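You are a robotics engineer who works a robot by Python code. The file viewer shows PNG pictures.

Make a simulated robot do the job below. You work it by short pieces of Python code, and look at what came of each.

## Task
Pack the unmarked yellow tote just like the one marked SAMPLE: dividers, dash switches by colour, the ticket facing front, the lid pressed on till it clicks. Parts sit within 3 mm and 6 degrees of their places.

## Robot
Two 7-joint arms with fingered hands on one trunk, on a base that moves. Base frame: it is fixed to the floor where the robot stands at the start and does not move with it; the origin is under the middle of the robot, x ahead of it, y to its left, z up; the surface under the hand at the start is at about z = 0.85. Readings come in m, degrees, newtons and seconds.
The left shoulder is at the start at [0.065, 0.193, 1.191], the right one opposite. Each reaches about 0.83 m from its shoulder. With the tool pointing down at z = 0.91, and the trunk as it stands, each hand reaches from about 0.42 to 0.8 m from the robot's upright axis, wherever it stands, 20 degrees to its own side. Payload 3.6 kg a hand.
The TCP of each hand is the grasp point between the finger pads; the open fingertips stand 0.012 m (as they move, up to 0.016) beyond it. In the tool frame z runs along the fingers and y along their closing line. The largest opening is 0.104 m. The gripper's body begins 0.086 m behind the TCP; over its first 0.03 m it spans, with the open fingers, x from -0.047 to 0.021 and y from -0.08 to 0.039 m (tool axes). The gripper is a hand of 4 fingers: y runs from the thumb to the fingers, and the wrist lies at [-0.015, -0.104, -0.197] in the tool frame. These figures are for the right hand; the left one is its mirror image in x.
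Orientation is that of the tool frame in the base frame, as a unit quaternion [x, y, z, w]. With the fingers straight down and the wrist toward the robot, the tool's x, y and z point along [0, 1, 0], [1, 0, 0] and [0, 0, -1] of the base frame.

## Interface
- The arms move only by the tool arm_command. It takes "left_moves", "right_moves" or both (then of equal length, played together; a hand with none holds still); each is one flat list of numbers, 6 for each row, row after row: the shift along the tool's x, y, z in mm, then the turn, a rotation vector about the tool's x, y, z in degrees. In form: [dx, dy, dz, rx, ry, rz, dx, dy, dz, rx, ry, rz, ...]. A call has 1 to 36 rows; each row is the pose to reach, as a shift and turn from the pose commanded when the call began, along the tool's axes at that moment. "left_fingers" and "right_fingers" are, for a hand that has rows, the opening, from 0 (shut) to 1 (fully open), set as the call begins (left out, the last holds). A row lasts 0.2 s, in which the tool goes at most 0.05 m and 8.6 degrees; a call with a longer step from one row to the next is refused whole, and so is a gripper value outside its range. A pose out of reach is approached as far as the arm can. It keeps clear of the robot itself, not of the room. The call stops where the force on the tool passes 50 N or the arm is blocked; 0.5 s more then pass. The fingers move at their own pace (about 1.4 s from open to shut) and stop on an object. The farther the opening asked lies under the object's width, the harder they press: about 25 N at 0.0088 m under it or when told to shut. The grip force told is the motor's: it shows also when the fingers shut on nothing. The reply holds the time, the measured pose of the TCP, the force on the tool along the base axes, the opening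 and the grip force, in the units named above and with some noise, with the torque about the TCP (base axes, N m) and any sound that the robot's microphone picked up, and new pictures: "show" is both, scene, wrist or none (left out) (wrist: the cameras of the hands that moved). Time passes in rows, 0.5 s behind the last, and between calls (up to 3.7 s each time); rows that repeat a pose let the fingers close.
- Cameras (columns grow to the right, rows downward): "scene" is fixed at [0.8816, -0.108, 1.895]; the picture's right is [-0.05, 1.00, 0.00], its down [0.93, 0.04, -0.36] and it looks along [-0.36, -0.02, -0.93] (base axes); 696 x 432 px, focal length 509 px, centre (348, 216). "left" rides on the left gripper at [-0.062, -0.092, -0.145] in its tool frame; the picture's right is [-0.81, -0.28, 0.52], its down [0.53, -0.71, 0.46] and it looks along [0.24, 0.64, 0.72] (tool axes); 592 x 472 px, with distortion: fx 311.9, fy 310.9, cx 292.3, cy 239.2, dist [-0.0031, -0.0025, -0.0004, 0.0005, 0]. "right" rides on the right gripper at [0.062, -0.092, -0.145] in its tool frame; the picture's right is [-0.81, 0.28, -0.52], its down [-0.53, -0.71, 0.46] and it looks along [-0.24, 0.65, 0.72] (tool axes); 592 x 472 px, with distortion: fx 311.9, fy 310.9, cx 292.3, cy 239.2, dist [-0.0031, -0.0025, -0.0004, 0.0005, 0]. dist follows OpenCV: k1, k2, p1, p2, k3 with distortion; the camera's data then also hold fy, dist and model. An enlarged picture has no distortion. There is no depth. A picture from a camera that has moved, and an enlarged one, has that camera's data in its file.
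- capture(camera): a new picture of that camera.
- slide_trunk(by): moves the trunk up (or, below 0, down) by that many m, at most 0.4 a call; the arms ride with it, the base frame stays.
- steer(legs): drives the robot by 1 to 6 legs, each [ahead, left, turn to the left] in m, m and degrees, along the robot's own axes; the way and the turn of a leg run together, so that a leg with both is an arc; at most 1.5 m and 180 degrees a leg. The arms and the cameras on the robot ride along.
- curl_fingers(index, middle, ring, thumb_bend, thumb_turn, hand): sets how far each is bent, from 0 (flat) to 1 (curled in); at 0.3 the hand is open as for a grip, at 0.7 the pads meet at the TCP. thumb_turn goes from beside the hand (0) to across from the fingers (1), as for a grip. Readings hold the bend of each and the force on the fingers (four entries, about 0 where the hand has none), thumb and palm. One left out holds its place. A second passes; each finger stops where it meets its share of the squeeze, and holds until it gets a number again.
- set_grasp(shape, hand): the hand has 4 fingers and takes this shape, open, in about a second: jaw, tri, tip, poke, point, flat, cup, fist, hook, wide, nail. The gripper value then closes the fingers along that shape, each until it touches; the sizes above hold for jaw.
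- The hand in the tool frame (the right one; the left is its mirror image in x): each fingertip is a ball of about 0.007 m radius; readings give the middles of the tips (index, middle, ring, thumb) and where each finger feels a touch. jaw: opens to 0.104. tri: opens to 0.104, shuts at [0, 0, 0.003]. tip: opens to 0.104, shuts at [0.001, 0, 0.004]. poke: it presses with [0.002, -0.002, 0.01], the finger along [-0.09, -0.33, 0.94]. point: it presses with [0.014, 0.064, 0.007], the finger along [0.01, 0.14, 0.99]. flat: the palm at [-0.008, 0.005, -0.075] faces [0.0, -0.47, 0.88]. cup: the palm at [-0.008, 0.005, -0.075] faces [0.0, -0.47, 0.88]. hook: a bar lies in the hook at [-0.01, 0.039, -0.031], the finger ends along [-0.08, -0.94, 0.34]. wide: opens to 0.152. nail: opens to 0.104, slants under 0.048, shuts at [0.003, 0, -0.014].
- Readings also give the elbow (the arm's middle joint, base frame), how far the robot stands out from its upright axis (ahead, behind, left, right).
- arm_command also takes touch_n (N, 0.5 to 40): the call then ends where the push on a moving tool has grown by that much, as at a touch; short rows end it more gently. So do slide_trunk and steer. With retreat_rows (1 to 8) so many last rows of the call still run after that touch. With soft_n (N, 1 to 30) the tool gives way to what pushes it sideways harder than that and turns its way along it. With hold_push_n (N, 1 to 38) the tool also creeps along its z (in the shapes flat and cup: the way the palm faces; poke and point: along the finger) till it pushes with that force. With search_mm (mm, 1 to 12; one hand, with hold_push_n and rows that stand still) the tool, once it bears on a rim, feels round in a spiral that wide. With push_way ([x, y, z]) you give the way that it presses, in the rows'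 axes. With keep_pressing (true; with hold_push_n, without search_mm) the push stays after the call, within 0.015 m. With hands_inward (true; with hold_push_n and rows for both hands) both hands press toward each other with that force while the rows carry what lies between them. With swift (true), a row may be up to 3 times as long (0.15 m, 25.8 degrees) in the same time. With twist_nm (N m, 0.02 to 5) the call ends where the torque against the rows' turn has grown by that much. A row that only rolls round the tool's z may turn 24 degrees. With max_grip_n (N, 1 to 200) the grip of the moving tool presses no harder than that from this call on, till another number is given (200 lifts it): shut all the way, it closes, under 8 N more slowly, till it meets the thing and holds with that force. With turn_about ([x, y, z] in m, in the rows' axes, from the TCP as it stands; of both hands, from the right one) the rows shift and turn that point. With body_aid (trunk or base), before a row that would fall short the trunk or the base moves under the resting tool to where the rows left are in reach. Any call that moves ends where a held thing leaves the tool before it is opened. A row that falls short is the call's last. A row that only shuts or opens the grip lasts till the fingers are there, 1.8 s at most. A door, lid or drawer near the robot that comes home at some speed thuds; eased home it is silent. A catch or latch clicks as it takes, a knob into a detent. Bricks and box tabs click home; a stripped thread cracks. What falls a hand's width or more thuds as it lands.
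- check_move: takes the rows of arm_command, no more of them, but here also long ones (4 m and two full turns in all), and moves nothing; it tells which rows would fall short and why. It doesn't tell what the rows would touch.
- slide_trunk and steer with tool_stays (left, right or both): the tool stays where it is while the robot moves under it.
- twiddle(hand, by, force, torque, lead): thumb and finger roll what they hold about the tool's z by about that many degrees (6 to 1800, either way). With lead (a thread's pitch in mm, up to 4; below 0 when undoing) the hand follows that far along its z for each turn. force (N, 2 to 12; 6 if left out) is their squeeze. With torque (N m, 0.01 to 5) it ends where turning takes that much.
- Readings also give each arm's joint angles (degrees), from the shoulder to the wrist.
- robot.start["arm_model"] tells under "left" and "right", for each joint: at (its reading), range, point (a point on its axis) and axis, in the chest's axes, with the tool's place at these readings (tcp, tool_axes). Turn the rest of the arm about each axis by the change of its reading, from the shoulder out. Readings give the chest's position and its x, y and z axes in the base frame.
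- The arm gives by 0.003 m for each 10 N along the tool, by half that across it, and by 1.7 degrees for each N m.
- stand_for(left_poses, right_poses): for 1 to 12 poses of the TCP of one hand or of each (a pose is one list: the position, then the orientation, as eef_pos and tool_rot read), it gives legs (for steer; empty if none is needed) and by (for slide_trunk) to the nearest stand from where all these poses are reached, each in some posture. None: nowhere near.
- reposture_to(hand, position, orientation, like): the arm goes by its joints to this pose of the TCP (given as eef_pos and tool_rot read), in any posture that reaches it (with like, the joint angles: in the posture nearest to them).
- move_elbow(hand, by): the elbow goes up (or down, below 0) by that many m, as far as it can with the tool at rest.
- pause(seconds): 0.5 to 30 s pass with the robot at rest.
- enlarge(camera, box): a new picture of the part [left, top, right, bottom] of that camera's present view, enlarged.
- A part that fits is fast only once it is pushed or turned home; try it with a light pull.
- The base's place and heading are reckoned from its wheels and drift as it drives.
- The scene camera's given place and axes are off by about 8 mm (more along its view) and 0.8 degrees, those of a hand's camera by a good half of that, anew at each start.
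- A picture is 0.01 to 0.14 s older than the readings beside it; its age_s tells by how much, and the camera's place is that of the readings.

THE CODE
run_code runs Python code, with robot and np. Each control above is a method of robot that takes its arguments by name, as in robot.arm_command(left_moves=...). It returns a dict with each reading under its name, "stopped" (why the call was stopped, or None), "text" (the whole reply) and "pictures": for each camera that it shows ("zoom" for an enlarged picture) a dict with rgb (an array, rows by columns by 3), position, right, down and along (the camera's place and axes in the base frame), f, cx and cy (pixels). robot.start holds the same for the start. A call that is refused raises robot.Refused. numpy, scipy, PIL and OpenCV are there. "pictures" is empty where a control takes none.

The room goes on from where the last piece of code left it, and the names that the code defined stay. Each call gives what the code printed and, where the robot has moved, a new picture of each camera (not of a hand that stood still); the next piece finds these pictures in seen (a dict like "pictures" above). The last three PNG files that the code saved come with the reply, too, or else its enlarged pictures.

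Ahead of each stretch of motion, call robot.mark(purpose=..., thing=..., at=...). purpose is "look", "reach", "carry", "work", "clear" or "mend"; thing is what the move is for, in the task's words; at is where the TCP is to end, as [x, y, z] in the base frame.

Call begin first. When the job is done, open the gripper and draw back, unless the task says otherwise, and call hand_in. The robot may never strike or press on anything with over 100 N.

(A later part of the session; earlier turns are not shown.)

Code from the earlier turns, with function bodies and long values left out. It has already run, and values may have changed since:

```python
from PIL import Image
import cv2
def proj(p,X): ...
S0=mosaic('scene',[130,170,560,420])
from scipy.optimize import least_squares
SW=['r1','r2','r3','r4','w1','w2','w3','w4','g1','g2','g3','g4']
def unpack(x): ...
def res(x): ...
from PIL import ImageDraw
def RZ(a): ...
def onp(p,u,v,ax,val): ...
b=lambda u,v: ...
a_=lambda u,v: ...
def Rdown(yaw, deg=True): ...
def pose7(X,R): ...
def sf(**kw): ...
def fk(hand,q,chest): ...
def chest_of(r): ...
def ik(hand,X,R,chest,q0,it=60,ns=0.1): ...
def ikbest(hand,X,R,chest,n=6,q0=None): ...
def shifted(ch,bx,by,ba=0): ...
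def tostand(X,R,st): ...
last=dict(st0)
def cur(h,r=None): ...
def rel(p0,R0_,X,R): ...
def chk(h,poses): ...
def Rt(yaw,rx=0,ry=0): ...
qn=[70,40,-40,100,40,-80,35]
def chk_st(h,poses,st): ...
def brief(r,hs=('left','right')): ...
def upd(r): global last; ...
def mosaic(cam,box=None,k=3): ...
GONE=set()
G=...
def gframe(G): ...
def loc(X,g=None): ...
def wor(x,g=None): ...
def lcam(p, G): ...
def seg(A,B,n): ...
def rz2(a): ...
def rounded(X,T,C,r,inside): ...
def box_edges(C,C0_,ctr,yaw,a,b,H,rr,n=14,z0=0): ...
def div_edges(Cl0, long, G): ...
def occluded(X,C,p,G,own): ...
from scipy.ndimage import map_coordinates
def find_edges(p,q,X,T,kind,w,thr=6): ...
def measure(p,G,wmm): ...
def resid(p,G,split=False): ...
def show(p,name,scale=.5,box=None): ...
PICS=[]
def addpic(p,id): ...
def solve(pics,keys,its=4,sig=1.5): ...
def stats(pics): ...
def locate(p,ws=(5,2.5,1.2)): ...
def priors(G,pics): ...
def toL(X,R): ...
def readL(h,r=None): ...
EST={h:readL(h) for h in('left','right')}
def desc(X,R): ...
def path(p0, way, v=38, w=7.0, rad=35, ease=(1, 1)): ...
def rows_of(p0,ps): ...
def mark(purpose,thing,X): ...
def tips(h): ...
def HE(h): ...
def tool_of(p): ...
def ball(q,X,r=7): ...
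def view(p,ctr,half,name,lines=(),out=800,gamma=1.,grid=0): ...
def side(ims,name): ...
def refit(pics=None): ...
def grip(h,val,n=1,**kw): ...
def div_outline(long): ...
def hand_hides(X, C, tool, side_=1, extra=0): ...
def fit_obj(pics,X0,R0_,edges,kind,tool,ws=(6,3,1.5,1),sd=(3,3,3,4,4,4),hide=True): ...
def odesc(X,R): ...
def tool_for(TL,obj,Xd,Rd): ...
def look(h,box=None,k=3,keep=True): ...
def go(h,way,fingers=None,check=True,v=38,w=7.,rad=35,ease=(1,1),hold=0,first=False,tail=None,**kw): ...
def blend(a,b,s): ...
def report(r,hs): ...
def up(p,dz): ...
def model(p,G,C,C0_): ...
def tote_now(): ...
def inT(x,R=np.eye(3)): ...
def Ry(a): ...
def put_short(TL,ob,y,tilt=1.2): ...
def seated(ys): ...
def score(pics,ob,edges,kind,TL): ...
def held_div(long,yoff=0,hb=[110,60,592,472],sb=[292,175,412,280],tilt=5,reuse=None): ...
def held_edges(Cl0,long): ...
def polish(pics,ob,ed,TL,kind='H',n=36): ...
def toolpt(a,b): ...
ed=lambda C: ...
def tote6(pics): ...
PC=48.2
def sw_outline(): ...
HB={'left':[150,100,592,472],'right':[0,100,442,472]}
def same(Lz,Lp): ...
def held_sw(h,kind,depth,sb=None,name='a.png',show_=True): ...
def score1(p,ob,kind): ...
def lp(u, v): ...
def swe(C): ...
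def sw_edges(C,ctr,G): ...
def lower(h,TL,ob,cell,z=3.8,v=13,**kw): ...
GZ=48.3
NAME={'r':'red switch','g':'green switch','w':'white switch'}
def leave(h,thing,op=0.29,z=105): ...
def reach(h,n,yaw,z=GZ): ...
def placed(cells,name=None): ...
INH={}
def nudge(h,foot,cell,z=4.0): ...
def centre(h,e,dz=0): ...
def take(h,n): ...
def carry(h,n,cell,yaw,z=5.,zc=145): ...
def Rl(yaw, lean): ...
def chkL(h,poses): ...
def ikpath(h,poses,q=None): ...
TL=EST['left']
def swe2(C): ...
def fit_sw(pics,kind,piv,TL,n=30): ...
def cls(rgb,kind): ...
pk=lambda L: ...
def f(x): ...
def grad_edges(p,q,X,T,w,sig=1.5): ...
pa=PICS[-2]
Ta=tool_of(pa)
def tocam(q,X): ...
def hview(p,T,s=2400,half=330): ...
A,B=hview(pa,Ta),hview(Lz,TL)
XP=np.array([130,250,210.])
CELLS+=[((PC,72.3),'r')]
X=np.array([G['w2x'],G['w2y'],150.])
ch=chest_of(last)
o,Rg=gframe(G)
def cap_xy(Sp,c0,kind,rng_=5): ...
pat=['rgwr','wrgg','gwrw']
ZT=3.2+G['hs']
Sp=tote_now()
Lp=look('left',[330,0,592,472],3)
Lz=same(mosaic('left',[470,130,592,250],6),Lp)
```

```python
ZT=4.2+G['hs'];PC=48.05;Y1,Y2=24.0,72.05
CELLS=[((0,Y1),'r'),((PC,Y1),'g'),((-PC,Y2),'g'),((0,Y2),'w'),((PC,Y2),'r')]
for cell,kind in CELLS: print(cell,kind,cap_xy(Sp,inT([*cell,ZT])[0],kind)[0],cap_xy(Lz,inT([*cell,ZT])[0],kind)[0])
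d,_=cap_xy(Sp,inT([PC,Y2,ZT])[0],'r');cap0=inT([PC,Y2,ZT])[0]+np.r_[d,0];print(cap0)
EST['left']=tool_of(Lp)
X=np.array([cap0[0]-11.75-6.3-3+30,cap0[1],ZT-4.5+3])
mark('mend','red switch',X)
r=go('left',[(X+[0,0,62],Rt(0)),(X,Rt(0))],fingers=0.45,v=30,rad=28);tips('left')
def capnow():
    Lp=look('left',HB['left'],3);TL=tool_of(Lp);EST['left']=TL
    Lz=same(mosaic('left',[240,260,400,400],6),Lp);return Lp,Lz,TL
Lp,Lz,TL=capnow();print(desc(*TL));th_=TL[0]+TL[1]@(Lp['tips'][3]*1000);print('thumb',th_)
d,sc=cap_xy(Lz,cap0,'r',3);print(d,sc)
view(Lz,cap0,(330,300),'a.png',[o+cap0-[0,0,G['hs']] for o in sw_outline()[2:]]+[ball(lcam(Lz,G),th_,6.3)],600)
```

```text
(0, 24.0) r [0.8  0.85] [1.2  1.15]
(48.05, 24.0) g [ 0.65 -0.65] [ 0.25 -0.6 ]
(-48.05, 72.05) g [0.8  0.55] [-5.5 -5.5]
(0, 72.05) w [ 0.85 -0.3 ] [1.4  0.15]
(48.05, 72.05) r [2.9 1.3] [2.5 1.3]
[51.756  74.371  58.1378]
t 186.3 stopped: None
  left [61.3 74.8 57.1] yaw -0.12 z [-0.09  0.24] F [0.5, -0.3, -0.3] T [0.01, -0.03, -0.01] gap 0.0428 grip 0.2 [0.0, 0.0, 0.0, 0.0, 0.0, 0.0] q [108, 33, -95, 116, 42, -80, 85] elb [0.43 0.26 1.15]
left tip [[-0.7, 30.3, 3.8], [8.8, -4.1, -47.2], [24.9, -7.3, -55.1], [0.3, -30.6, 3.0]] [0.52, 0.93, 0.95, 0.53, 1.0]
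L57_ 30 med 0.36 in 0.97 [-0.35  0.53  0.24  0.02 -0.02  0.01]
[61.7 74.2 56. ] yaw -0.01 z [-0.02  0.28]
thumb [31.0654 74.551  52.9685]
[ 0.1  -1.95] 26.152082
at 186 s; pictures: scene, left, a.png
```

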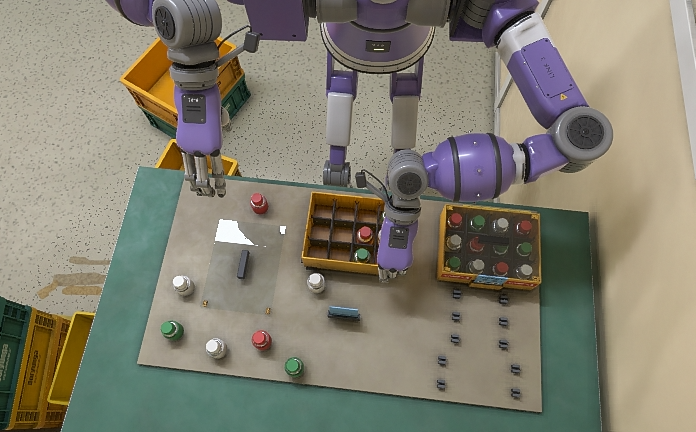

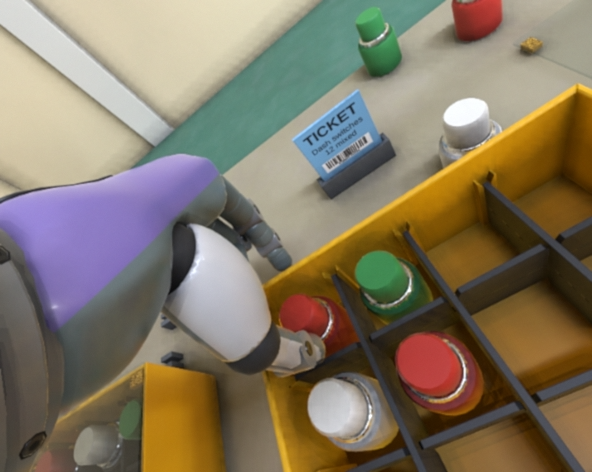

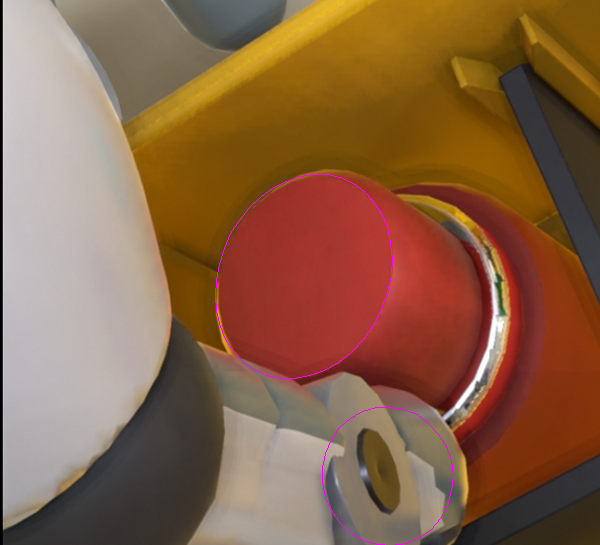

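```python
def fit_face(p,c0,R0_=np.eye(3),ws=(14,7,4,3),sdz=.3):
    q=lcam(p,G);th=np.radians(np.arange(0,360,6));E=np.c_[np.cos(th),np.sin(th),0*th]@R0_.T;T=np.c_[-np.sin(th),np.cos(th),0*th]@R0_.T;x=np.zeros(3)
    for w in ws:
        u,n,g=grad_edges(p,q,c0+x+E*10.45,T,w);ok=g>.8
        s=least_squares(lambda x:np.r_[np.sum((proj(q,c0+x+E*10.45)-u)*n,1)[ok]/max(1,w/4),x[2]/sdz*3],x,loss='cauchy');x=s.x
    print('face',x.round(2),int((abs(s.fun)<1.2).sum()),'of',len(th));return c0+x,c0+x+np.r_[E,E[:1]]*10.45
f0,_=fit_face(Lz,cap0)
r=go('left',[(TL[0]+[6.3,0,0],TL[1])],v=2,touch_n=4)
Lp,Lz,TL=capnow();print(desc(*TL))
f1,ol=fit_face(Lz,cap0+[4.7,0,1.6],Ry(8))
print('moved',(f1-f0).round(2))
view(Lz,cap0,(330,300),'a.png',[ol],600)
```

```text
face [-0.21 -0.08 -0.03] 47 of 60
t 187.7 stopped: None
  left [66.1 73.3 56.3] yaw -0.12 z [-0.    0.16] F [-0.8, 0.5, -0.1] T [0.0, 0.02, 0.01] gap 0.0436 grip 0.1 [0.1, 0.0, 0.0, 0.0, 1.0, 0.0] q [108, 33, -95, 115, 42, -79, 84] elb [0.43 0.26 1.15]
   left_touch [None, None, None, [0.0, -0.0252, 0.0023]]
L58_ 35 med 0.29 in 0.94 [ 0.65  0.2   0.37 -0.02 -0.1   0.01]
[66.7 73.8 56.7] yaw -0.12 z [-0.05  0.25]
face [ 0.06 -0.32  0.03] 21 of 60
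moved [ 4.98 -0.24  1.65]
at 188 s; pictures: scene, left, a.png
```

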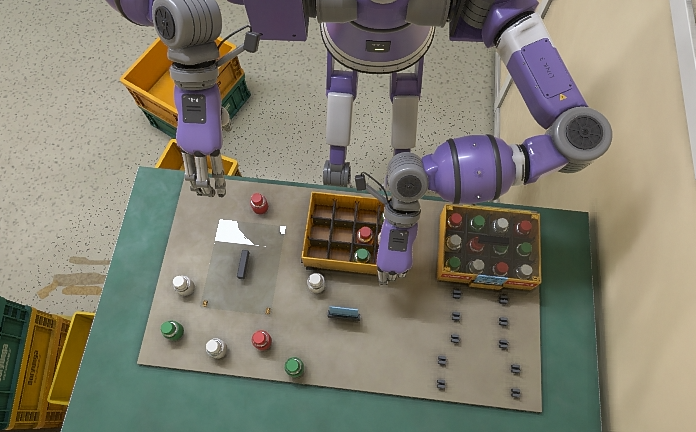

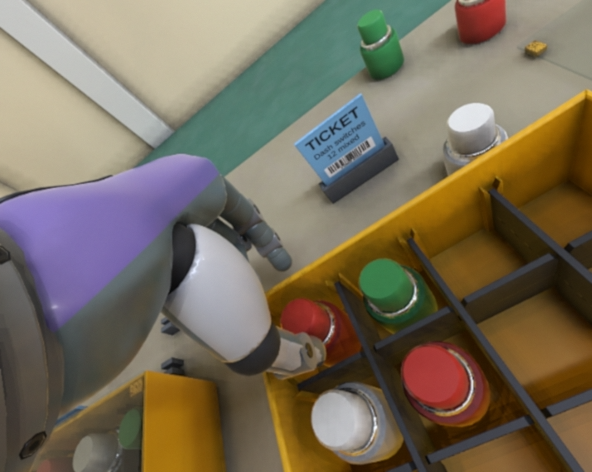

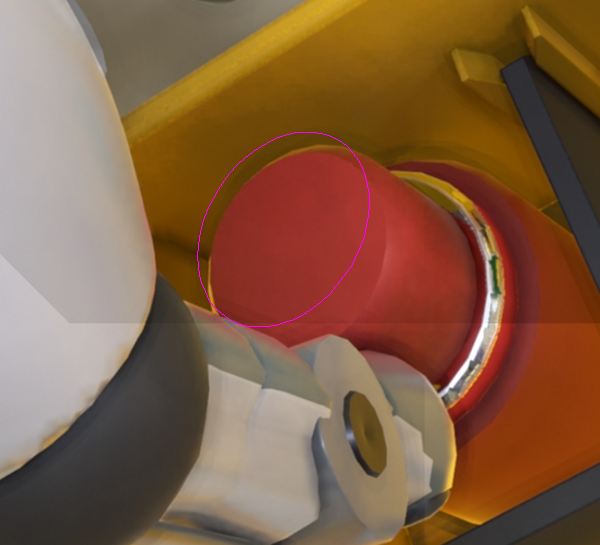

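```python
f1,ol=fit_face(Lz,cap0+[2.3,0,0],Ry(0),ws=(6,4,3))
print('moved',(f1-f0).round(2),'wall at',inT([G['a']-2.6,Y2,0])[0][0])
view(Lz,cap0,(330,300),'a.png',[ol]+[o+f1-[0,0,G['hs']] for o in sw_outline()[1:2]],600,gamma=.8)
```

```text
face [ 0.4  -0.   -0.51] 46 of 60
moved [ 2.91  0.08 -0.48] wall at 71.70356504390709
at 188 s; pictures: a.png
```

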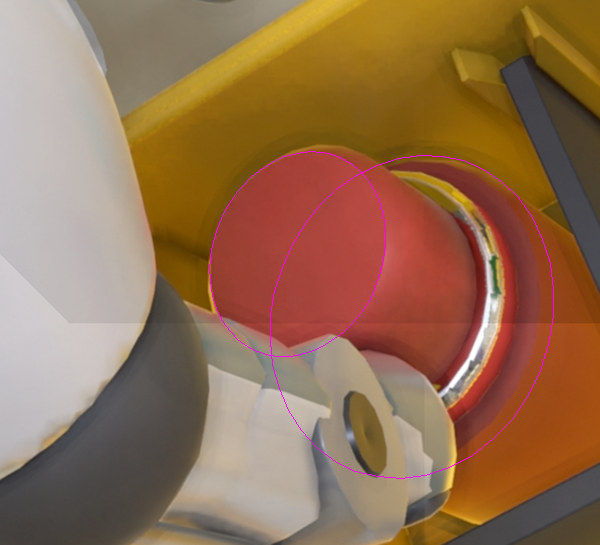

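```python
r=go('left',[(TL[0]+[3.0,0,0],TL[1])],v=1.5,touch_n=5)
Lp,Lz,TL=capnow();print(desc(*TL))
f2,ol=fit_face(Lz,f1+[1.5,0,1.0],Ry(5),ws=(8,5,3),sdz=1)
print('top',f2.round(2),'moved',(f2-f0).round(2))
view(Lz,cap0,(330,300),'a.png',[ol],600,gamma=.8)
```

```text
t 189.2 stopped: None
  left [70.2 73.5 56.8] yaw -0.12 z [-0.    0.16] F [-3.1, 0.3, 2.1] T [0.01, 0.05, 0.01] gap 0.0463 grip 0.0 [0.1, 0.0, 0.0, 0.1, 3.3, 0.1] q [108, 33, -95, 114, 43, -79, 84] elb [0.43 0.26 1.15]
   left_touch [None, None, None, [-0.0003, -0.026, 0.0032]]
L59_ 38 med 0.45 in 0.92 [ 0.2  -0.76 -0.38 -0.03 -0.04 -0.1 ]
[69.3 74.3 56.7] yaw -0.05 z [-0.01  0.15]
face [ 0.99  0.62 -0.75] 47 of 60
top [56.94 74.99 57.88] moved [ 5.4   0.7  -0.24]
at 189 s; pictures: scene, a.png
```

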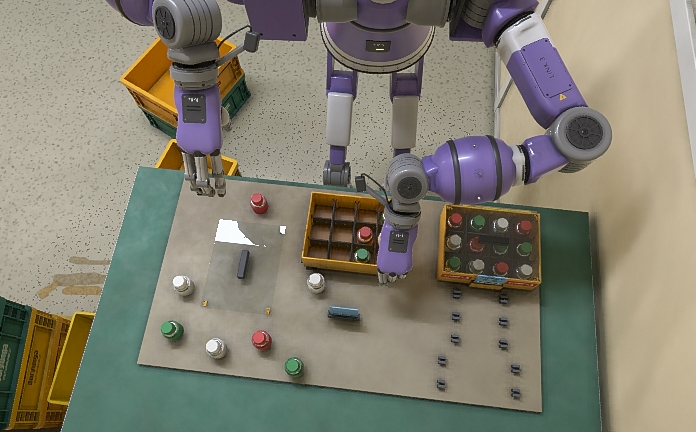

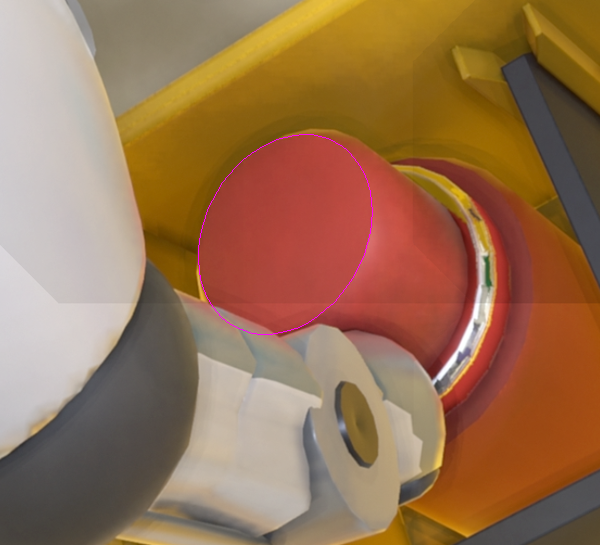

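```python
r=go('left',[(TL[0]+[1.0,0,1.2],TL[1])],v=1.5,touch_n=4)
p=EST['left']
r=go('left',[(p[0]+[-13,0,0],p[1])],v=5)
Lp,Lz,TL=capnow();print(desc(*TL))
f3,ol=fit_face(Lz,cap0+[-2,0,0],ws=(14,8,5,3),sdz=.1)
print('off',(f3-inT([PC,Y2,ZT])[0]).round(2))
view(Lz,cap0,(330,300),'a.png',[ol],500,gamma=.8)
```

```text
t 190.1 stopped: None
  left [69.9 74.8 57.1] yaw -0.12 z [-0.09  0.24] F [-4.4, 0.0, 3.2] T [0.01, 0.1, 0.03] gap 0.0453 grip 0.1 [0.0, 0.0, 0.0, 0.0, 4.1, 0.0] q [108, 32, -95, 114, 43, -79, 84] elb [0.43 0.26 1.15]
   left_touch [None, None, None, [-0.0002, -0.0261, 0.004]]
t 191.6 stopped: None
  left [56.8 75.  58.4] yaw -0.12 z [-0.    0.16] F [0.0, -0.3, -0.5] T [0.01, -0.04, -0.01] gap 0.0447 grip 0.1 [0.1, 0.1, 0.0, 0.1, 0.0, 0.0] q [107, 33, -95, 117, 42, -80, 86] elb [0.43 0.26 1.15]
L60_ 30 med 0.15 in 1.00 [-0.87  0.36 -0.27  0.01  0.05  0.04]
[57.9 73.7 57.3] yaw -0.15 z [0.06 0.17]
face [ 0.99 -0.56 -0.  ] 54 of 60
off [ 1.89  0.74 -0.  ]
at 192 s; pictures: scene, left, a.png
```

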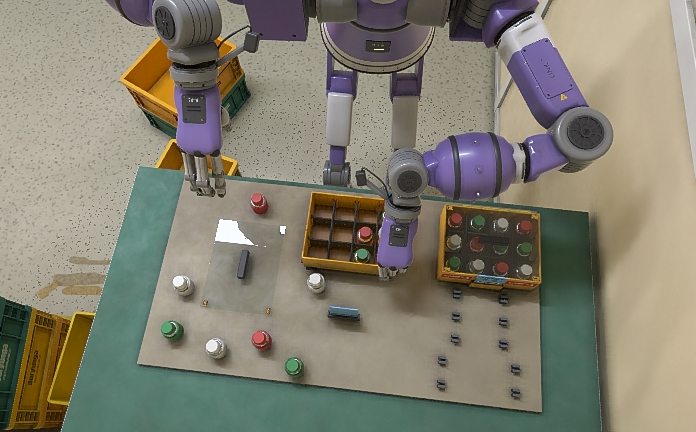

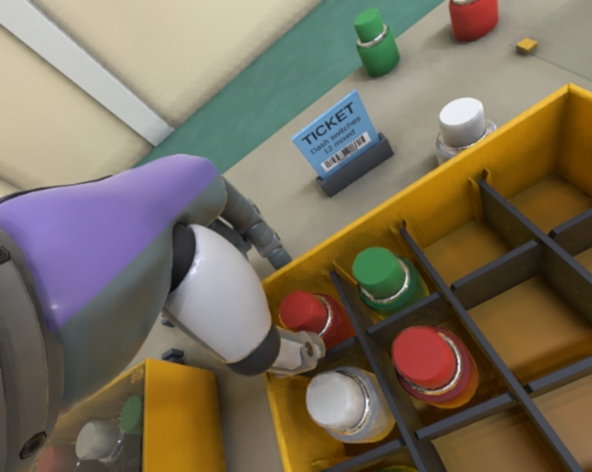

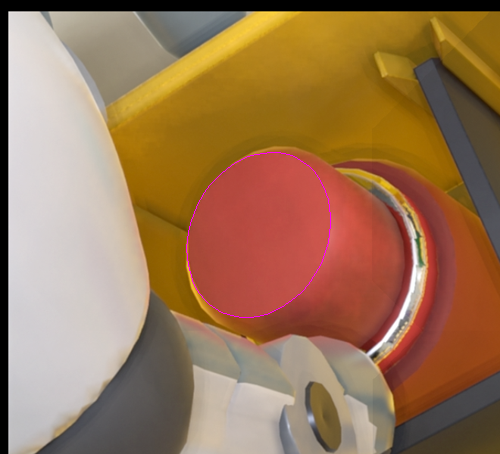

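```python
XP=np.array([135,245,200.]);mark('clear','red switch',XP)
r=go('left',[(EST['left'][0]+[0,0,70],Rt(0)),(XP,Rt(-40))],v=32,rad=30)
def placed(cells,name=None):
    Sp=tote_now();ls=[];out={};th=np.linspace(0,2*np.pi,31);E=np.c_[np.cos(th),np.sin(th),0*th]
    for cell,kind in cells:
        c0=inT([cell[0],cell[1],ZT])[0];d,sc=cap_xy(Sp,c0,kind);out[cell]=d;ls.append(c0+np.r_[d,0]+E*10.45)
        print('  ',kind,cell,'off %.1f %.1f'%tuple(d),'score %.0f'%sc)
    return view(Sp,np.array([0,0,40]),(330,275),name,ls,520),out
im,_=placed(CELLS,'a.png')
```

```text
t 194.2 stopped: None
  left [134.7 245.3 199.3] yaw -39.83 z [-0.25 -0.26] F [0.1, -0.2, -0.3] T [0.0, -0.02, 0.01] gap 0.0448 grip 0.1 [0.0, 0.0, 0.1, 0.0, 0.1, 0.1] q [116, 53, -79, 88, 96, -65, -9] elb [0.36 0.34 1.2 ]
tote [np.float64(0.9), np.float64(0.99), np.float64(0.03)] 46 0.12
   r (0, 24.0) off 0.8 0.9 score 58
   g (48.05, 24.0) off 0.6 -0.6 score 58
   g (-48.05, 72.05) off 0.8 0.6 score 53
   w (0, 72.05) off 0.8 -0.3 score 52
   r (48.05, 72.05) off 2.2 0.9 score 58
at 194 s; pictures: scene, left, a.png
```

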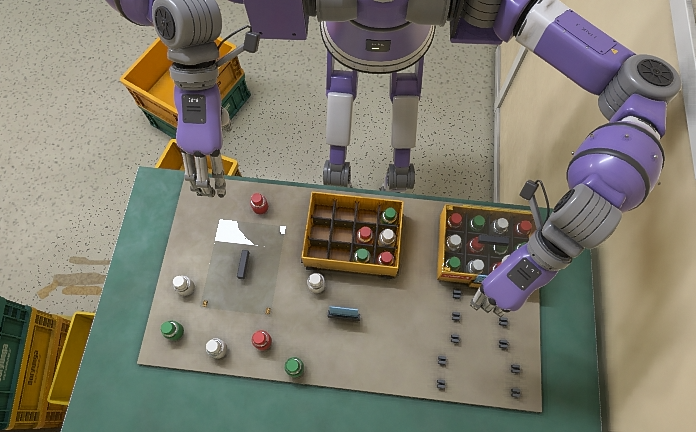

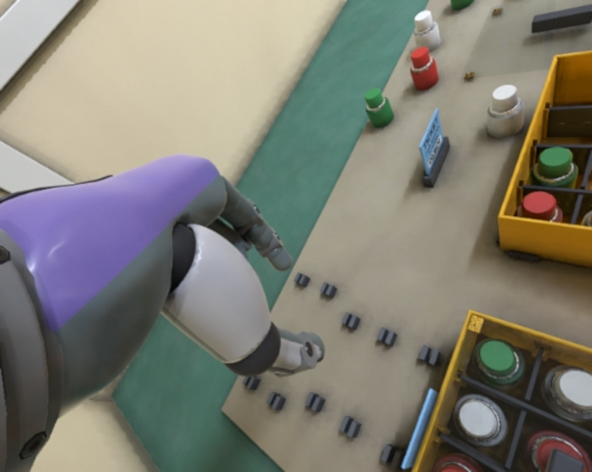

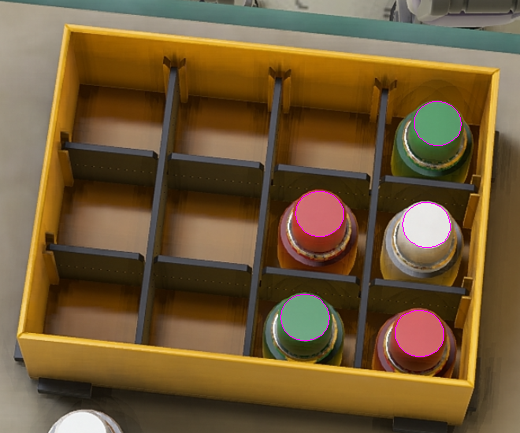

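```python
ch=chest_of(last);o,Rg=gframe(G);q0=np.array(last['right_joint angles'])
for nm,Xt,yaw in(('r1',np.array([G['r1x'],G['r1y'],230.]),70),('r4',np.array([G['r4x'],G['r4y'],220.]),30),('w1',np.array([G['w1x'],G['w1y'],220.]),45)):
    q,e,m,el=ik('right',wor(Xt),Rg@Rt(yaw),ch,qn,it=100);print(nm,q.round(0),e.round(4),el.round(2))
    rows=[]
    for s in np.linspace(0,1,7):
        p,R,pts,_=fk('right',q0+(q-q0)*s,ch);rows.append(str(loc(p).round(0).astype(int).tolist())+' w%d c%d'%(loc(pts[5])[2],loc(p+R@[.062,-.092,-.145])[2]))
    print('   ',' '.join(rows))
```

```text
r1 [ 73.  81. -24. 124. 114. -79. -23.] 0.0 [ 0.22 -0.58  1.17]
    [-7, -215, 313] w509 c457 [-33, -105, 381] w503 c532 [-3, -111, 516] w490 c560 [70, -224, 563] w474 c494 [122, -312, 459] w456 c393 [84, -288, 303] w439 c347 [-50, -213, 230] w427 c374
r4 [107.  37. -55.  70.  72. -77.   0.] 0.0 [ 0.42 -0.44  1.17]
    [-7, -215, 313] w509 c457 [27, -171, 419] w509 c552 [85, -266, 554] w473 c547 [167, -425, 546] w424 c428 [262, -460, 402] w389 c318 [300, -330, 264] w386 c304 [238, -157, 220] w417 c364
w1 [100.  63. -48.  74.  95. -83. -32.] 0.0 [ 0.32 -0.54  1.17]
    [-7, -215, 313] w509 c457 [17, -156, 421] w520 c558 [69, -247, 576] w505 c585 [128, -444, 595] w473 c495 [185, -555, 446] w439 c374 [202, -488, 276] w417 c325 [147, -337, 220] w417 c364
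at 194 s; pictures: none, as the robot has not moved
```

```python
Xt=np.array([G['r1x'],G['r1y'],200.]);q,e,m,el=ik('right',wor(Xt),Rg@Rt(70),ch,qn,it=100)
mark('reach','red switch',Xt-[0,0,151])
P7=pose7(wor(Xt),Rg@Rt(70))
try:
    r=upd(robot.reposture_to(hand='right',position=P7[:3],orientation=P7[3:],like=[float(v) for v in q]));report(r,['right'])
except robot.Refused as ex: print('refused',ex)
```

```text
t 199.1 stopped: None
  right [ -50.7 -212.7  199.3] yaw 70.18 z [-0.03 -0.23] F [0.3, 0.1, -0.4] T [-0.01, 0.0, 0.06] gap 0.1035 grip 0.0 [0.1, 0.1, 0.1, 0.0, 0.0, 0.0] q [59, 81, -16, 126, 110, -75, -26] elb [ 0.21 -0.58  1.16]
at 199 s; pictures: scene, right
```

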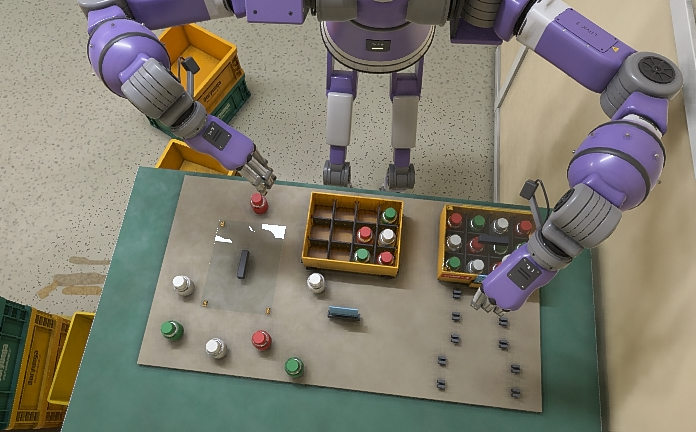

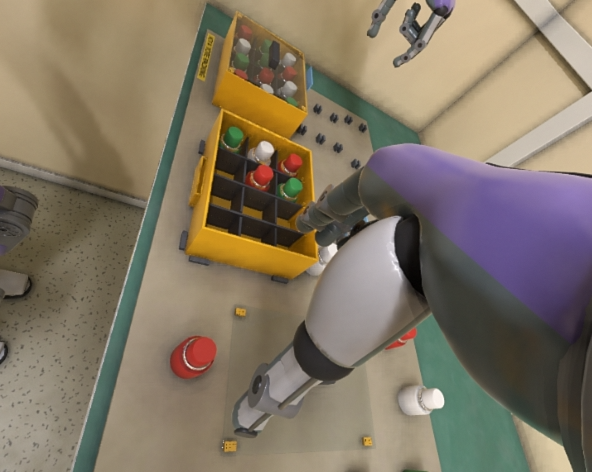

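```python
Rp=look('right',[100,0,460,472],3)
def refit_right():
    ps=[p for p in PICS if p['cam']=='right']
    for p in ps: measure(p,G,1.2)
    sd=solve(ps,['right%d'%i for i in range(6)]+[p['id']+str(i) for p in ps for i in range(6)],3);stats(ps[-2:]);print('HE',HE('right')[0])
refit_right()
EST['right']=tool_of(Rp);print(desc(*EST['right']))
r=upd(robot.set_grasp(shape='tip',hand='right'))
X=np.array([G['r1x'],G['r1y'],78.])
r=go('right',[(X,Rt(70))],fingers=0.35,v=28);tips('right')
Rp=look('right',HB['right'],3);refit_right();TL=tool_of(Rp);EST['right']=TL;print(desc(*TL))
Sp=mosaic('scene',[215,150,300,225],6)
tp=Rp['tips'][[0,3]]*1000@TL[1].T+TL[0]
side([view(Rp,TL[0],(150,150),None,[ball(lcam(Rp,G),t) for t in tp],450),view(Sp,TL[0],(130,130),None,[ball(lcam(Sp,G),t) for t in tp],450)],'a.png')
```

```text
R61_ 145 med 0.28 in 0.95 [ 1.94 -0.38 -0.44 -0.02 -0.08 -0.1 ]
R45_ 43 med 0.23 in 0.93 [ 0.11  0.16  0.07  0.01 -0.01  0.03]
R61_ 145 med 0.21 in 0.97 [ 1.76 -0.38 -0.39 -0.01 -0.07 -0.07]
HE [  58.766   -87.9545 -139.5911]
[ -50.5 -213.   200.1] yaw 70.17 z [ 0.16 -0.18]
t 201.9 stopped: None
  right [ -50.1 -213.    76.6] yaw 69.70 z [-0.19  0.26] F [-0.8, -0.5, -0.1] T [-0.01, -0.02, -0.03] gap 0.0381 grip 0.0 [0.1, 0.0, 0.0, 0.0, 0.0, 0.0] q [41, 84, -24, 126, 101, -54, -35] elb [ 0.19 -0.58  1.16]
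right tip [[-0.1, 25.7, 4.3], [-8.3, -3.6, -46.7], [-25.3, -6.6, -55.1], [-0.8, -25.5, 3.1]] [0.56, 0.93, 0.95, 0.56, 1.0]
R62_ 39 med 0.40 in 0.97 [ 1.25  0.18  0.08 -0.03 -0.07  0.  ]
R61_ 144 med 0.19 in 0.97 [ 1.55 -0.44 -0.38 -0.01 -0.06 -0.08]
R62_ 39 med 0.32 in 0.97 [ 1.11  0.23 -0.03 -0.03 -0.08  0.01]
HE [  58.6694  -87.8034 -139.7011]
[ -49.7 -212.7   77.3] yaw 69.67 z [-0.12  0.23]
at 202 s; pictures: scene, right, a.png
```

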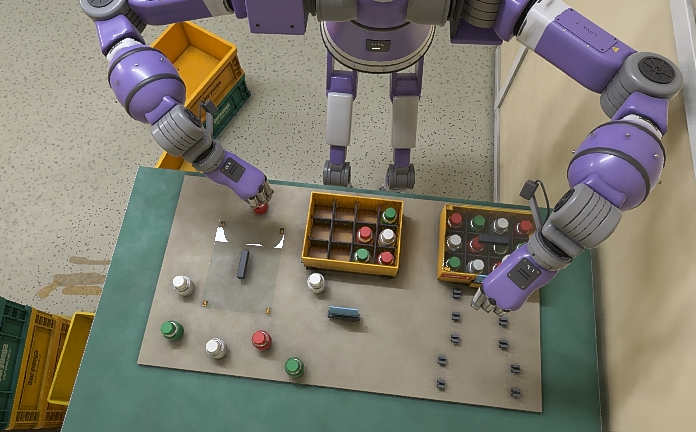

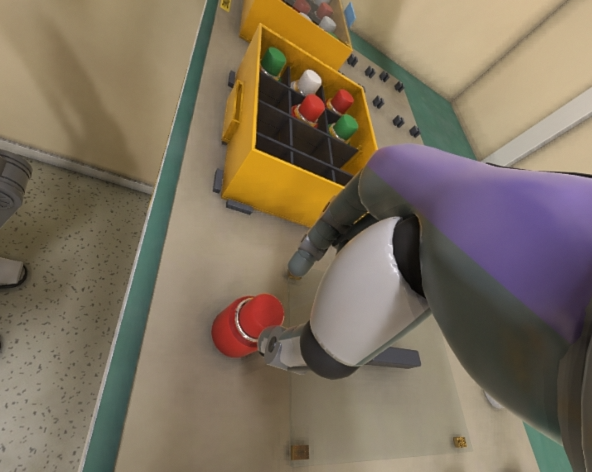

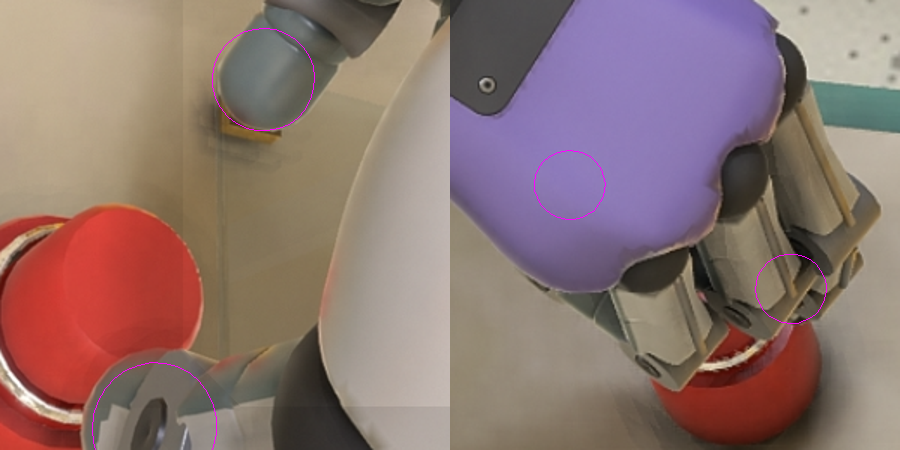

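```python
r=go('right',[(np.array([G['r1x'],G['r1y'],48.5]),Rt(70))],v=12)
im1=take('right','r1')
im2,foot=carry('right','r1',(-PC,-Y1),80,z=5.8)
side(im1+im2,'a.png')
```

```text
t 203.6 stopped: None
  right [ -51.6 -213.2   48.6] yaw 70.07 z [-0.02 -0.11] F [0.8, 0.1, -0.2] T [-0.01, 0.0, 0.02] gap 0.0384 grip 0.1 [0.0, 0.1, 0.0, 0.0, 0.0, 0.1] q [42, 83, -29, 125, 98, -51, -37] elb [ 0.19 -0.58  1.15]
t 205.1 stopped: None
  right [ -51.7 -213.4   48.4] yaw 70.07 z [-0.02 -0.11] F [0.3, 0.1, 0.2] T [-0.03, -0.02, 0.01] gap 0.0241 grip 9.4 [4.1, 0.0, 0.0, 0.1, 4.0, 0.0] q [42, 83, -29, 125, 98, -51, -37] elb [ 0.19 -0.58  1.15]
   left_mean force [-0.24, 0.07, -0.03]
   right_mean force [0.05, -0.01, -0.11]
   right_touch [[0.0007, 0.0137, 0.0033], None, None, [-0.0001, -0.0111, 0.0025]]
right tip [[0.4, 17.9, 2.2], [-8.7, -2.8, -48.5], [-24.6, -6.9, -57.2], [-0.5, -17.1, 2.8]] [0.62, 0.94, 0.96, 0.62, 1.0]
R63_ 6 med 1.80 in 0.17 [ 0.46 -0.31  0.55  0.03 -0.06 -0.05]
  fit [(39, 0.47, 35)] sd [0.07 0.06 0.07 0.12 0.07 0.07]
tool [ -52.  -213.5   49. ] yaw 70.21 z [-0.08 -0.1 ] switch [ -52.  -213.3    0. ] turn(x,y,z) [-0.71  0.01 -0.  ] in hand [-0.   0.4 49. ]
t 209.1 stopped: None
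  right [-46.1 -22.3  54.6] yaw 79.94 z [0. 0.] F [-0.2, -0.5, -0.1] T [0.01, 0.02, -0.03] gap 0.0219 grip 9.1 [7.1, 0.0, 0.1, 0.1, 7.2, 0.0] q [66, 44, -47, 126, 71, -75, -12] elb [ 0.32 -0.47  1.02]
   right_touch [[-0.0003, 0.0128, 0.0027], None, None, [-0.0006, -0.0113, 0.0023]]
R64_ 17 med 0.85 in 0.82 [ 1.45 -0.4   0.42  0.01 -0.1  -0.09]
tool [-45.7 -22.5  54.5] yaw 79.84 z [0.03 0.04] foot off [1.5 0.9 2.1]
at 209 s; pictures: scene, right, a.png
```

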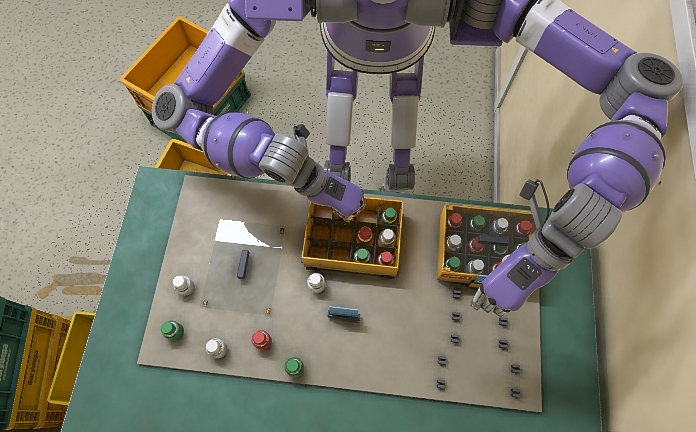

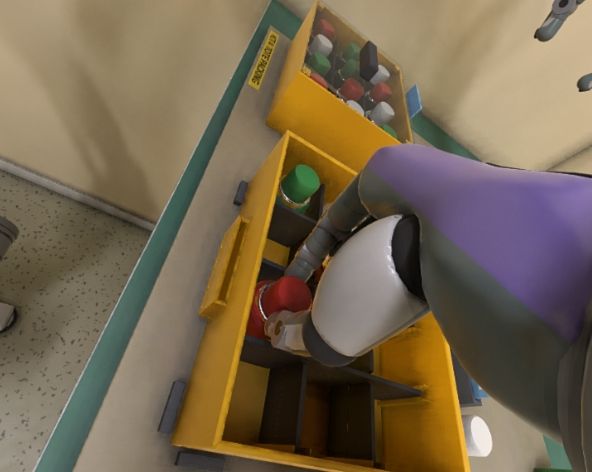

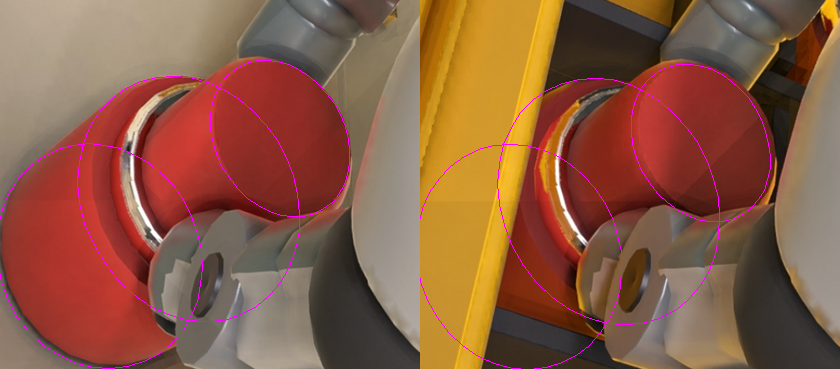

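```python
def nudge(h,foot,cell,z=4.6):
    d=inT([cell[0],cell[1],z])[0]-foot;d[:2]*=1+.4/max(.4,np.linalg.norm(d[:2]));return go(h,[(EST[h][0]+d,EST[h][1])],v=6)
r=nudge('right',foot+[.5,0,0],(-PC,-Y1))
r=leave('right','red switch');CELLS+=[((-PC,-Y1),'r')]
Rp,e=reach('right','w2',80)
im,_=placed(CELLS[-1:])
side([view(Rp,EST['right'][0],(200,170),None,[],420),im],'a.png')
```

```text
t 210.0 stopped: None
  right [-48.3 -23.5  54.2] yaw 79.94 z [0.01 0.11] F [0.8, 0.5, -0.7] T [-0.02, -0.01, -0.02] gap 0.0219 grip 8.8 [7.1, 0.1, 0.0, 0.0, 7.2, 0.0] q [65, 44, -47, 126, 71, -75, -12] elb [ 0.32 -0.48  1.02]
   right_touch [[0.0007, 0.0128, 0.0036], None, None, [-0.0007, -0.0116, 0.003]]
t 212.1 stopped: None
  right [-48.3 -24.6 104.3] yaw 79.94 z [ 0.11 -0.01] F [-0.4, 0.6, 0.3] T [-0.05, 0.02, 0.01] gap 0.0325 grip 0.1 [0.0, 0.1, 0.1, 0.0, 0.0, 0.0] q [72, 43, -44, 128, 76, -81, -8] elb [ 0.34 -0.47  1.04]
t 214.3 stopped: None
  right [111.4 -64.   48.9] yaw 79.94 z [0. 0.] F [-0.3, 0.2, 0.2] T [0.01, 0.0, 0.04] gap 0.0375 grip 0.1 [0.1, 0.0, 0.0, 0.1, 0.0, 0.2] q [78, 34, -44, 87, 80, -78, -40] elb [ 0.38 -0.43  1.04]
R65_ 40 med 0.64 in 0.85 [ 1.44 -0.28 -0.56 -0.07  0.04  0.02]
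switch in tool axes [0.4 0.4 1.8]
tote [np.float64(0.9), np.float64(0.97), np.float64(0.07)] 28 0.12
   r (-48.05, -24.0) off 0.7 -0.9 score 60
at 214 s; pictures: scene, right, a.png
```

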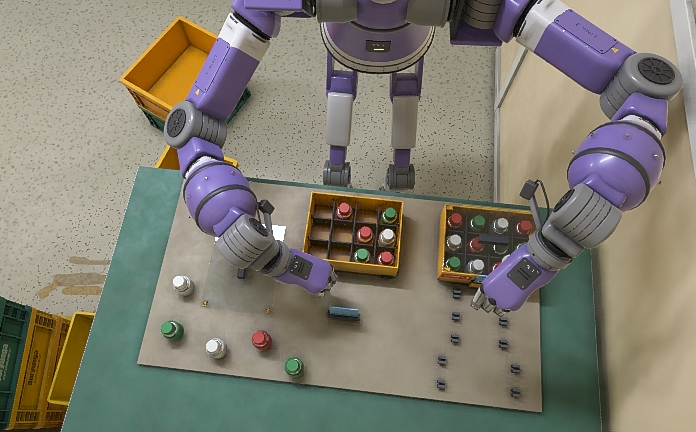

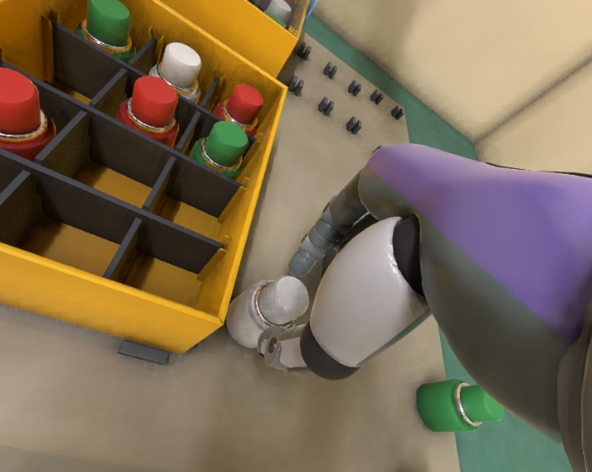

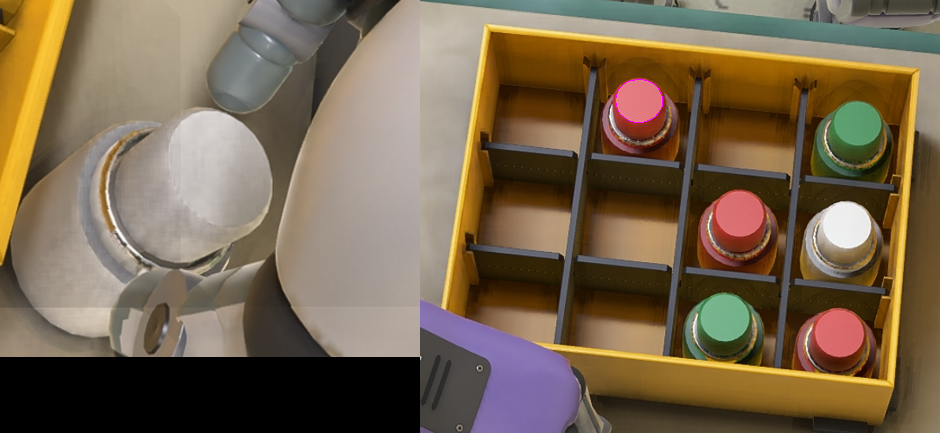

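```python
ZB={'left':[262,250,410,368],'right':[182,250,330,368]};BIAS=np.array([-.6,0,0]);TOPH={}
def take(h,n):
    r=grip(h,0,n=3,max_grip_n=10);GONE.add(n)
    Lp=look(h,HB[h],3);TL=tool_of(Lp);EST[h]=TL
    Lz=same(mosaic(h,ZB[h],6),Lp)
    f,ol=fit_face(Lz,np.r_[(TL[0]+TL[1]@[0,.3,0])[:2],G['hs']],ws=(12,7,4,3),sdz=.1)
    INH[h]=(f-[0,0,G['hs']]-TL[0])@TL[1];print('tool',desc(*TL),'in hand',INH[h].round(1))
    return [view(Lz,f-[0,0,12],(260,230),None,[ol],380)]
def carry(h,n,cell,yaw,z=5.6,zc=145,touch=None):
    R=Rt(yaw);X=inT([cell[0],cell[1],z])[0]+BIAS-R@INH[h];p=EST[h];mark('carry',NAME[n[0]],X)
    r=go(h,[(p[0]*[1,1,0]+[0,0,zc],p[1]),(X*[1,1,0]+[0,0,zc],R),(X,R)],v=23,w=6,rad=24)
    if r['stopped']: raise RuntimeError(r['stopped'])
    return where(h,cell)
def where(h,cell):
    Lp=look(h,[0,0,592,472],3);TL=tool_of(Lp);EST[h]=TL
    Lz=same(mosaic(h,ZB[h],6),Lp)
    foot=TL[0]+TL[1]@INH[h];c0=inT([cell[0],cell[1],4.])[0]+BIAS
    f,ol=fit_face(Lz,foot+[0,0,G['hs']],ws=(12,7,4,3),sdz=1.5)
    print('tool',desc(*TL),'foot off',(foot-c0).round(1),'face off',(f-c0-[0,0,G['hs']]).round(1))
    return [view(Lz,foot+[0,0,G['hs']-12],(260,230),None,[ol],380)],foot,f-[0,0,G['hs']]
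def nudge(h,foot,cell,z=4.6):
    d=inT([cell[0],cell[1],z])[0]+BIAS-foot;d[:2]*=1+.4/max(.4,np.linalg.norm(d[:2]));return go(h,[(EST[h][0]+d,EST[h][1])],v=6)
im1=take('right','w2')
im2,foot,ff=carry('right','w2',(PC,-Y1),80)
side(im1+im2,'a.png')
```

```text
t 216.0 stopped: None
  right [111.2 -64.1  49.2] yaw 79.94 z [0. 0.] F [-0.9, -0.1, -0.9] T [-0.01, -0.02, -0.03] gap 0.022 grip 9.8 [7.9, 0.0, 0.0, 0.0, 7.9, 0.0] q [78, 34, -44, 87, 80, -78, -40] elb [ 0.38 -0.44  1.04]
   left_mean force [0.01, -0.13, 0.21]
   right_mean force [-0.13, 0.11, 0.05]
   right_touch [[0.0005, 0.012, 0.0031], None, None, [0.0003, -0.0116, 0.0011]]
right tip [[0.0, 16.1, 3.9], [-7.9, -4.3, -52.0], [-25.2, -7.4, -60.8], [0.6, -17.0, 2.5]] [0.63, 0.96, 0.98, 0.62, 1.0]
R66_ 34 med 0.49 in 0.85 [ 1.41 -0.3  -0.51 -0.07  0.03  0.04]
face [-0.14  0.35  0.01] 51 of 60
tool [111.1 -65.1  50.3] yaw 79.90 z [ 0.05 -0.02] in hand [ 0.2  0.6 50.3]
t 219.1 stopped: None
  right [ 48.6 -22.9  53.6] yaw 79.94 z [0. 0.] F [0.2, -0.2, -0.4] T [0.0, -0.03, 0.0] gap 0.0215 grip 10.1 [7.9, 0.0, 0.0, 0.1, 7.9, 0.1] q [73, 36, -46, 104, 76, -77, -26] elb [ 0.36 -0.44  1.03]
   right_touch [[0.0003, 0.012, 0.0039], None, None, [0.0004, -0.0119, 0.003]]
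R67_ 64 med 0.31 in 0.98 [ 1.51 -1.09  0.68 -0.   -0.02  0.04]
face [-0.29 -0.4   0.63] 50 of 60
tool [ 48.7 -23.   54. ] yaw 79.91 z [ 0.07 -0.  ] foot off [ 0.2  0.7 -0.3] face off [-0.1  0.3  0.3]
at 219 s; pictures: scene, right, a.png
```

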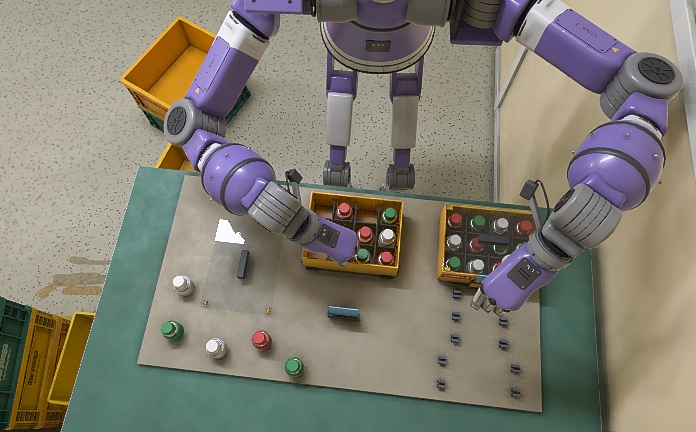

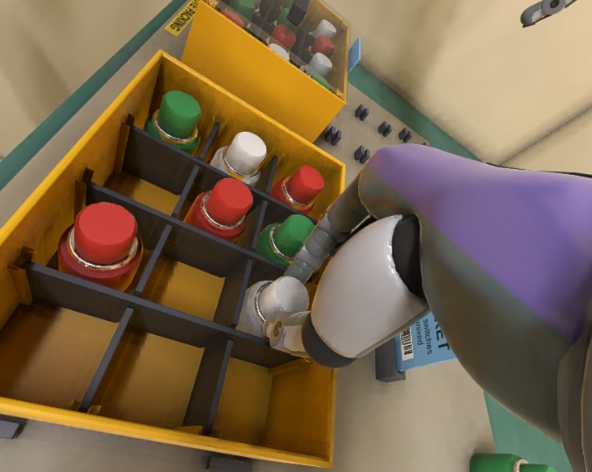

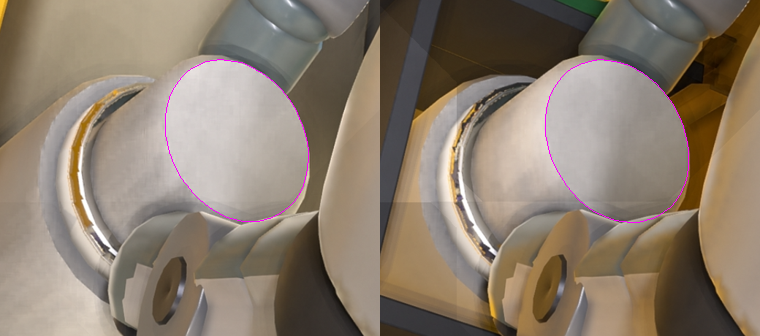

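```python
r=leave('right','white switch');CELLS+=[((PC,-Y1),'w')]
def reach(h,n,yaw,z=GZ):
    X=np.array([G[n+'x'],G[n+'y'],z]);p=EST[h];mark('reach',NAME[n[0]],X)
    r=go(h,[(X*[1,1,0]+[0,0,112],Rt(yaw)),(X,Rt(yaw))],fingers=0.35,v=36,rad=38)
    Lp=look(h,[0,0,592,472],3);TL=tool_of(Lp);EST[h]=TL
    Lz=same(mosaic(h,ZB[h],6),Lp);f,ol=fit_face(Lz,np.r_[X[:2],G['hs']],ws=(14,7,4,3),sdz=.1)
    e=(np.r_[f[:2],z]-TL[0])@TL[1];print('switch in tool axes',e.round(1));return view(Lz,f-[0,0,12],(260,230),None,[ol],380),e
im0,e=reach('right','w4',25,z=48)
im,_=placed(CELLS[-1:])
side([im0,im],'a.png')
```

```text
t 221.4 stopped: None
  right [ 47.3 -22.8 104.5] yaw 79.94 z [ 0.11 -0.01] F [-0.1, -0.1, 0.6] T [0.0, 0.0, 0.01] gap 0.0319 grip 0.0 [0.0, 0.0, 0.0, 0.1, 0.0, 0.1] q [78, 36, -44, 106, 79, -82, -22] elb [ 0.38 -0.44  1.05]
t 224.4 stopped: None
  right [ 265.8 -242.9   47.4] yaw 25.11 z [-0.31 -0.08] F [0.0, -0.5, -0.2] T [0.01, 0.0, -0.01] gap 0.0364 grip 0.1 [0.1, 0.1, 0.0, 0.0, 0.0, 0.0] q [86, 35, -40, 55, 62, -64, -17] elb [ 0.4  -0.43  1.08]
R68_ 58 med 0.53 in 0.90 [ 1.51 -0.82 -0.49 -0.09 -0.03 -0.03]
face [-0.38  0.15  0.01] 55 of 60
switch in tool axes [ 0.9 -2.1 -0.5]
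tote [np.float64(0.88), np.float64(0.93), np.float64(0.05)] 29 0.23
   w (48.05, -24.0) off -0.4 -0.4 score 53
at 224 s; pictures: scene, right, a.png
```

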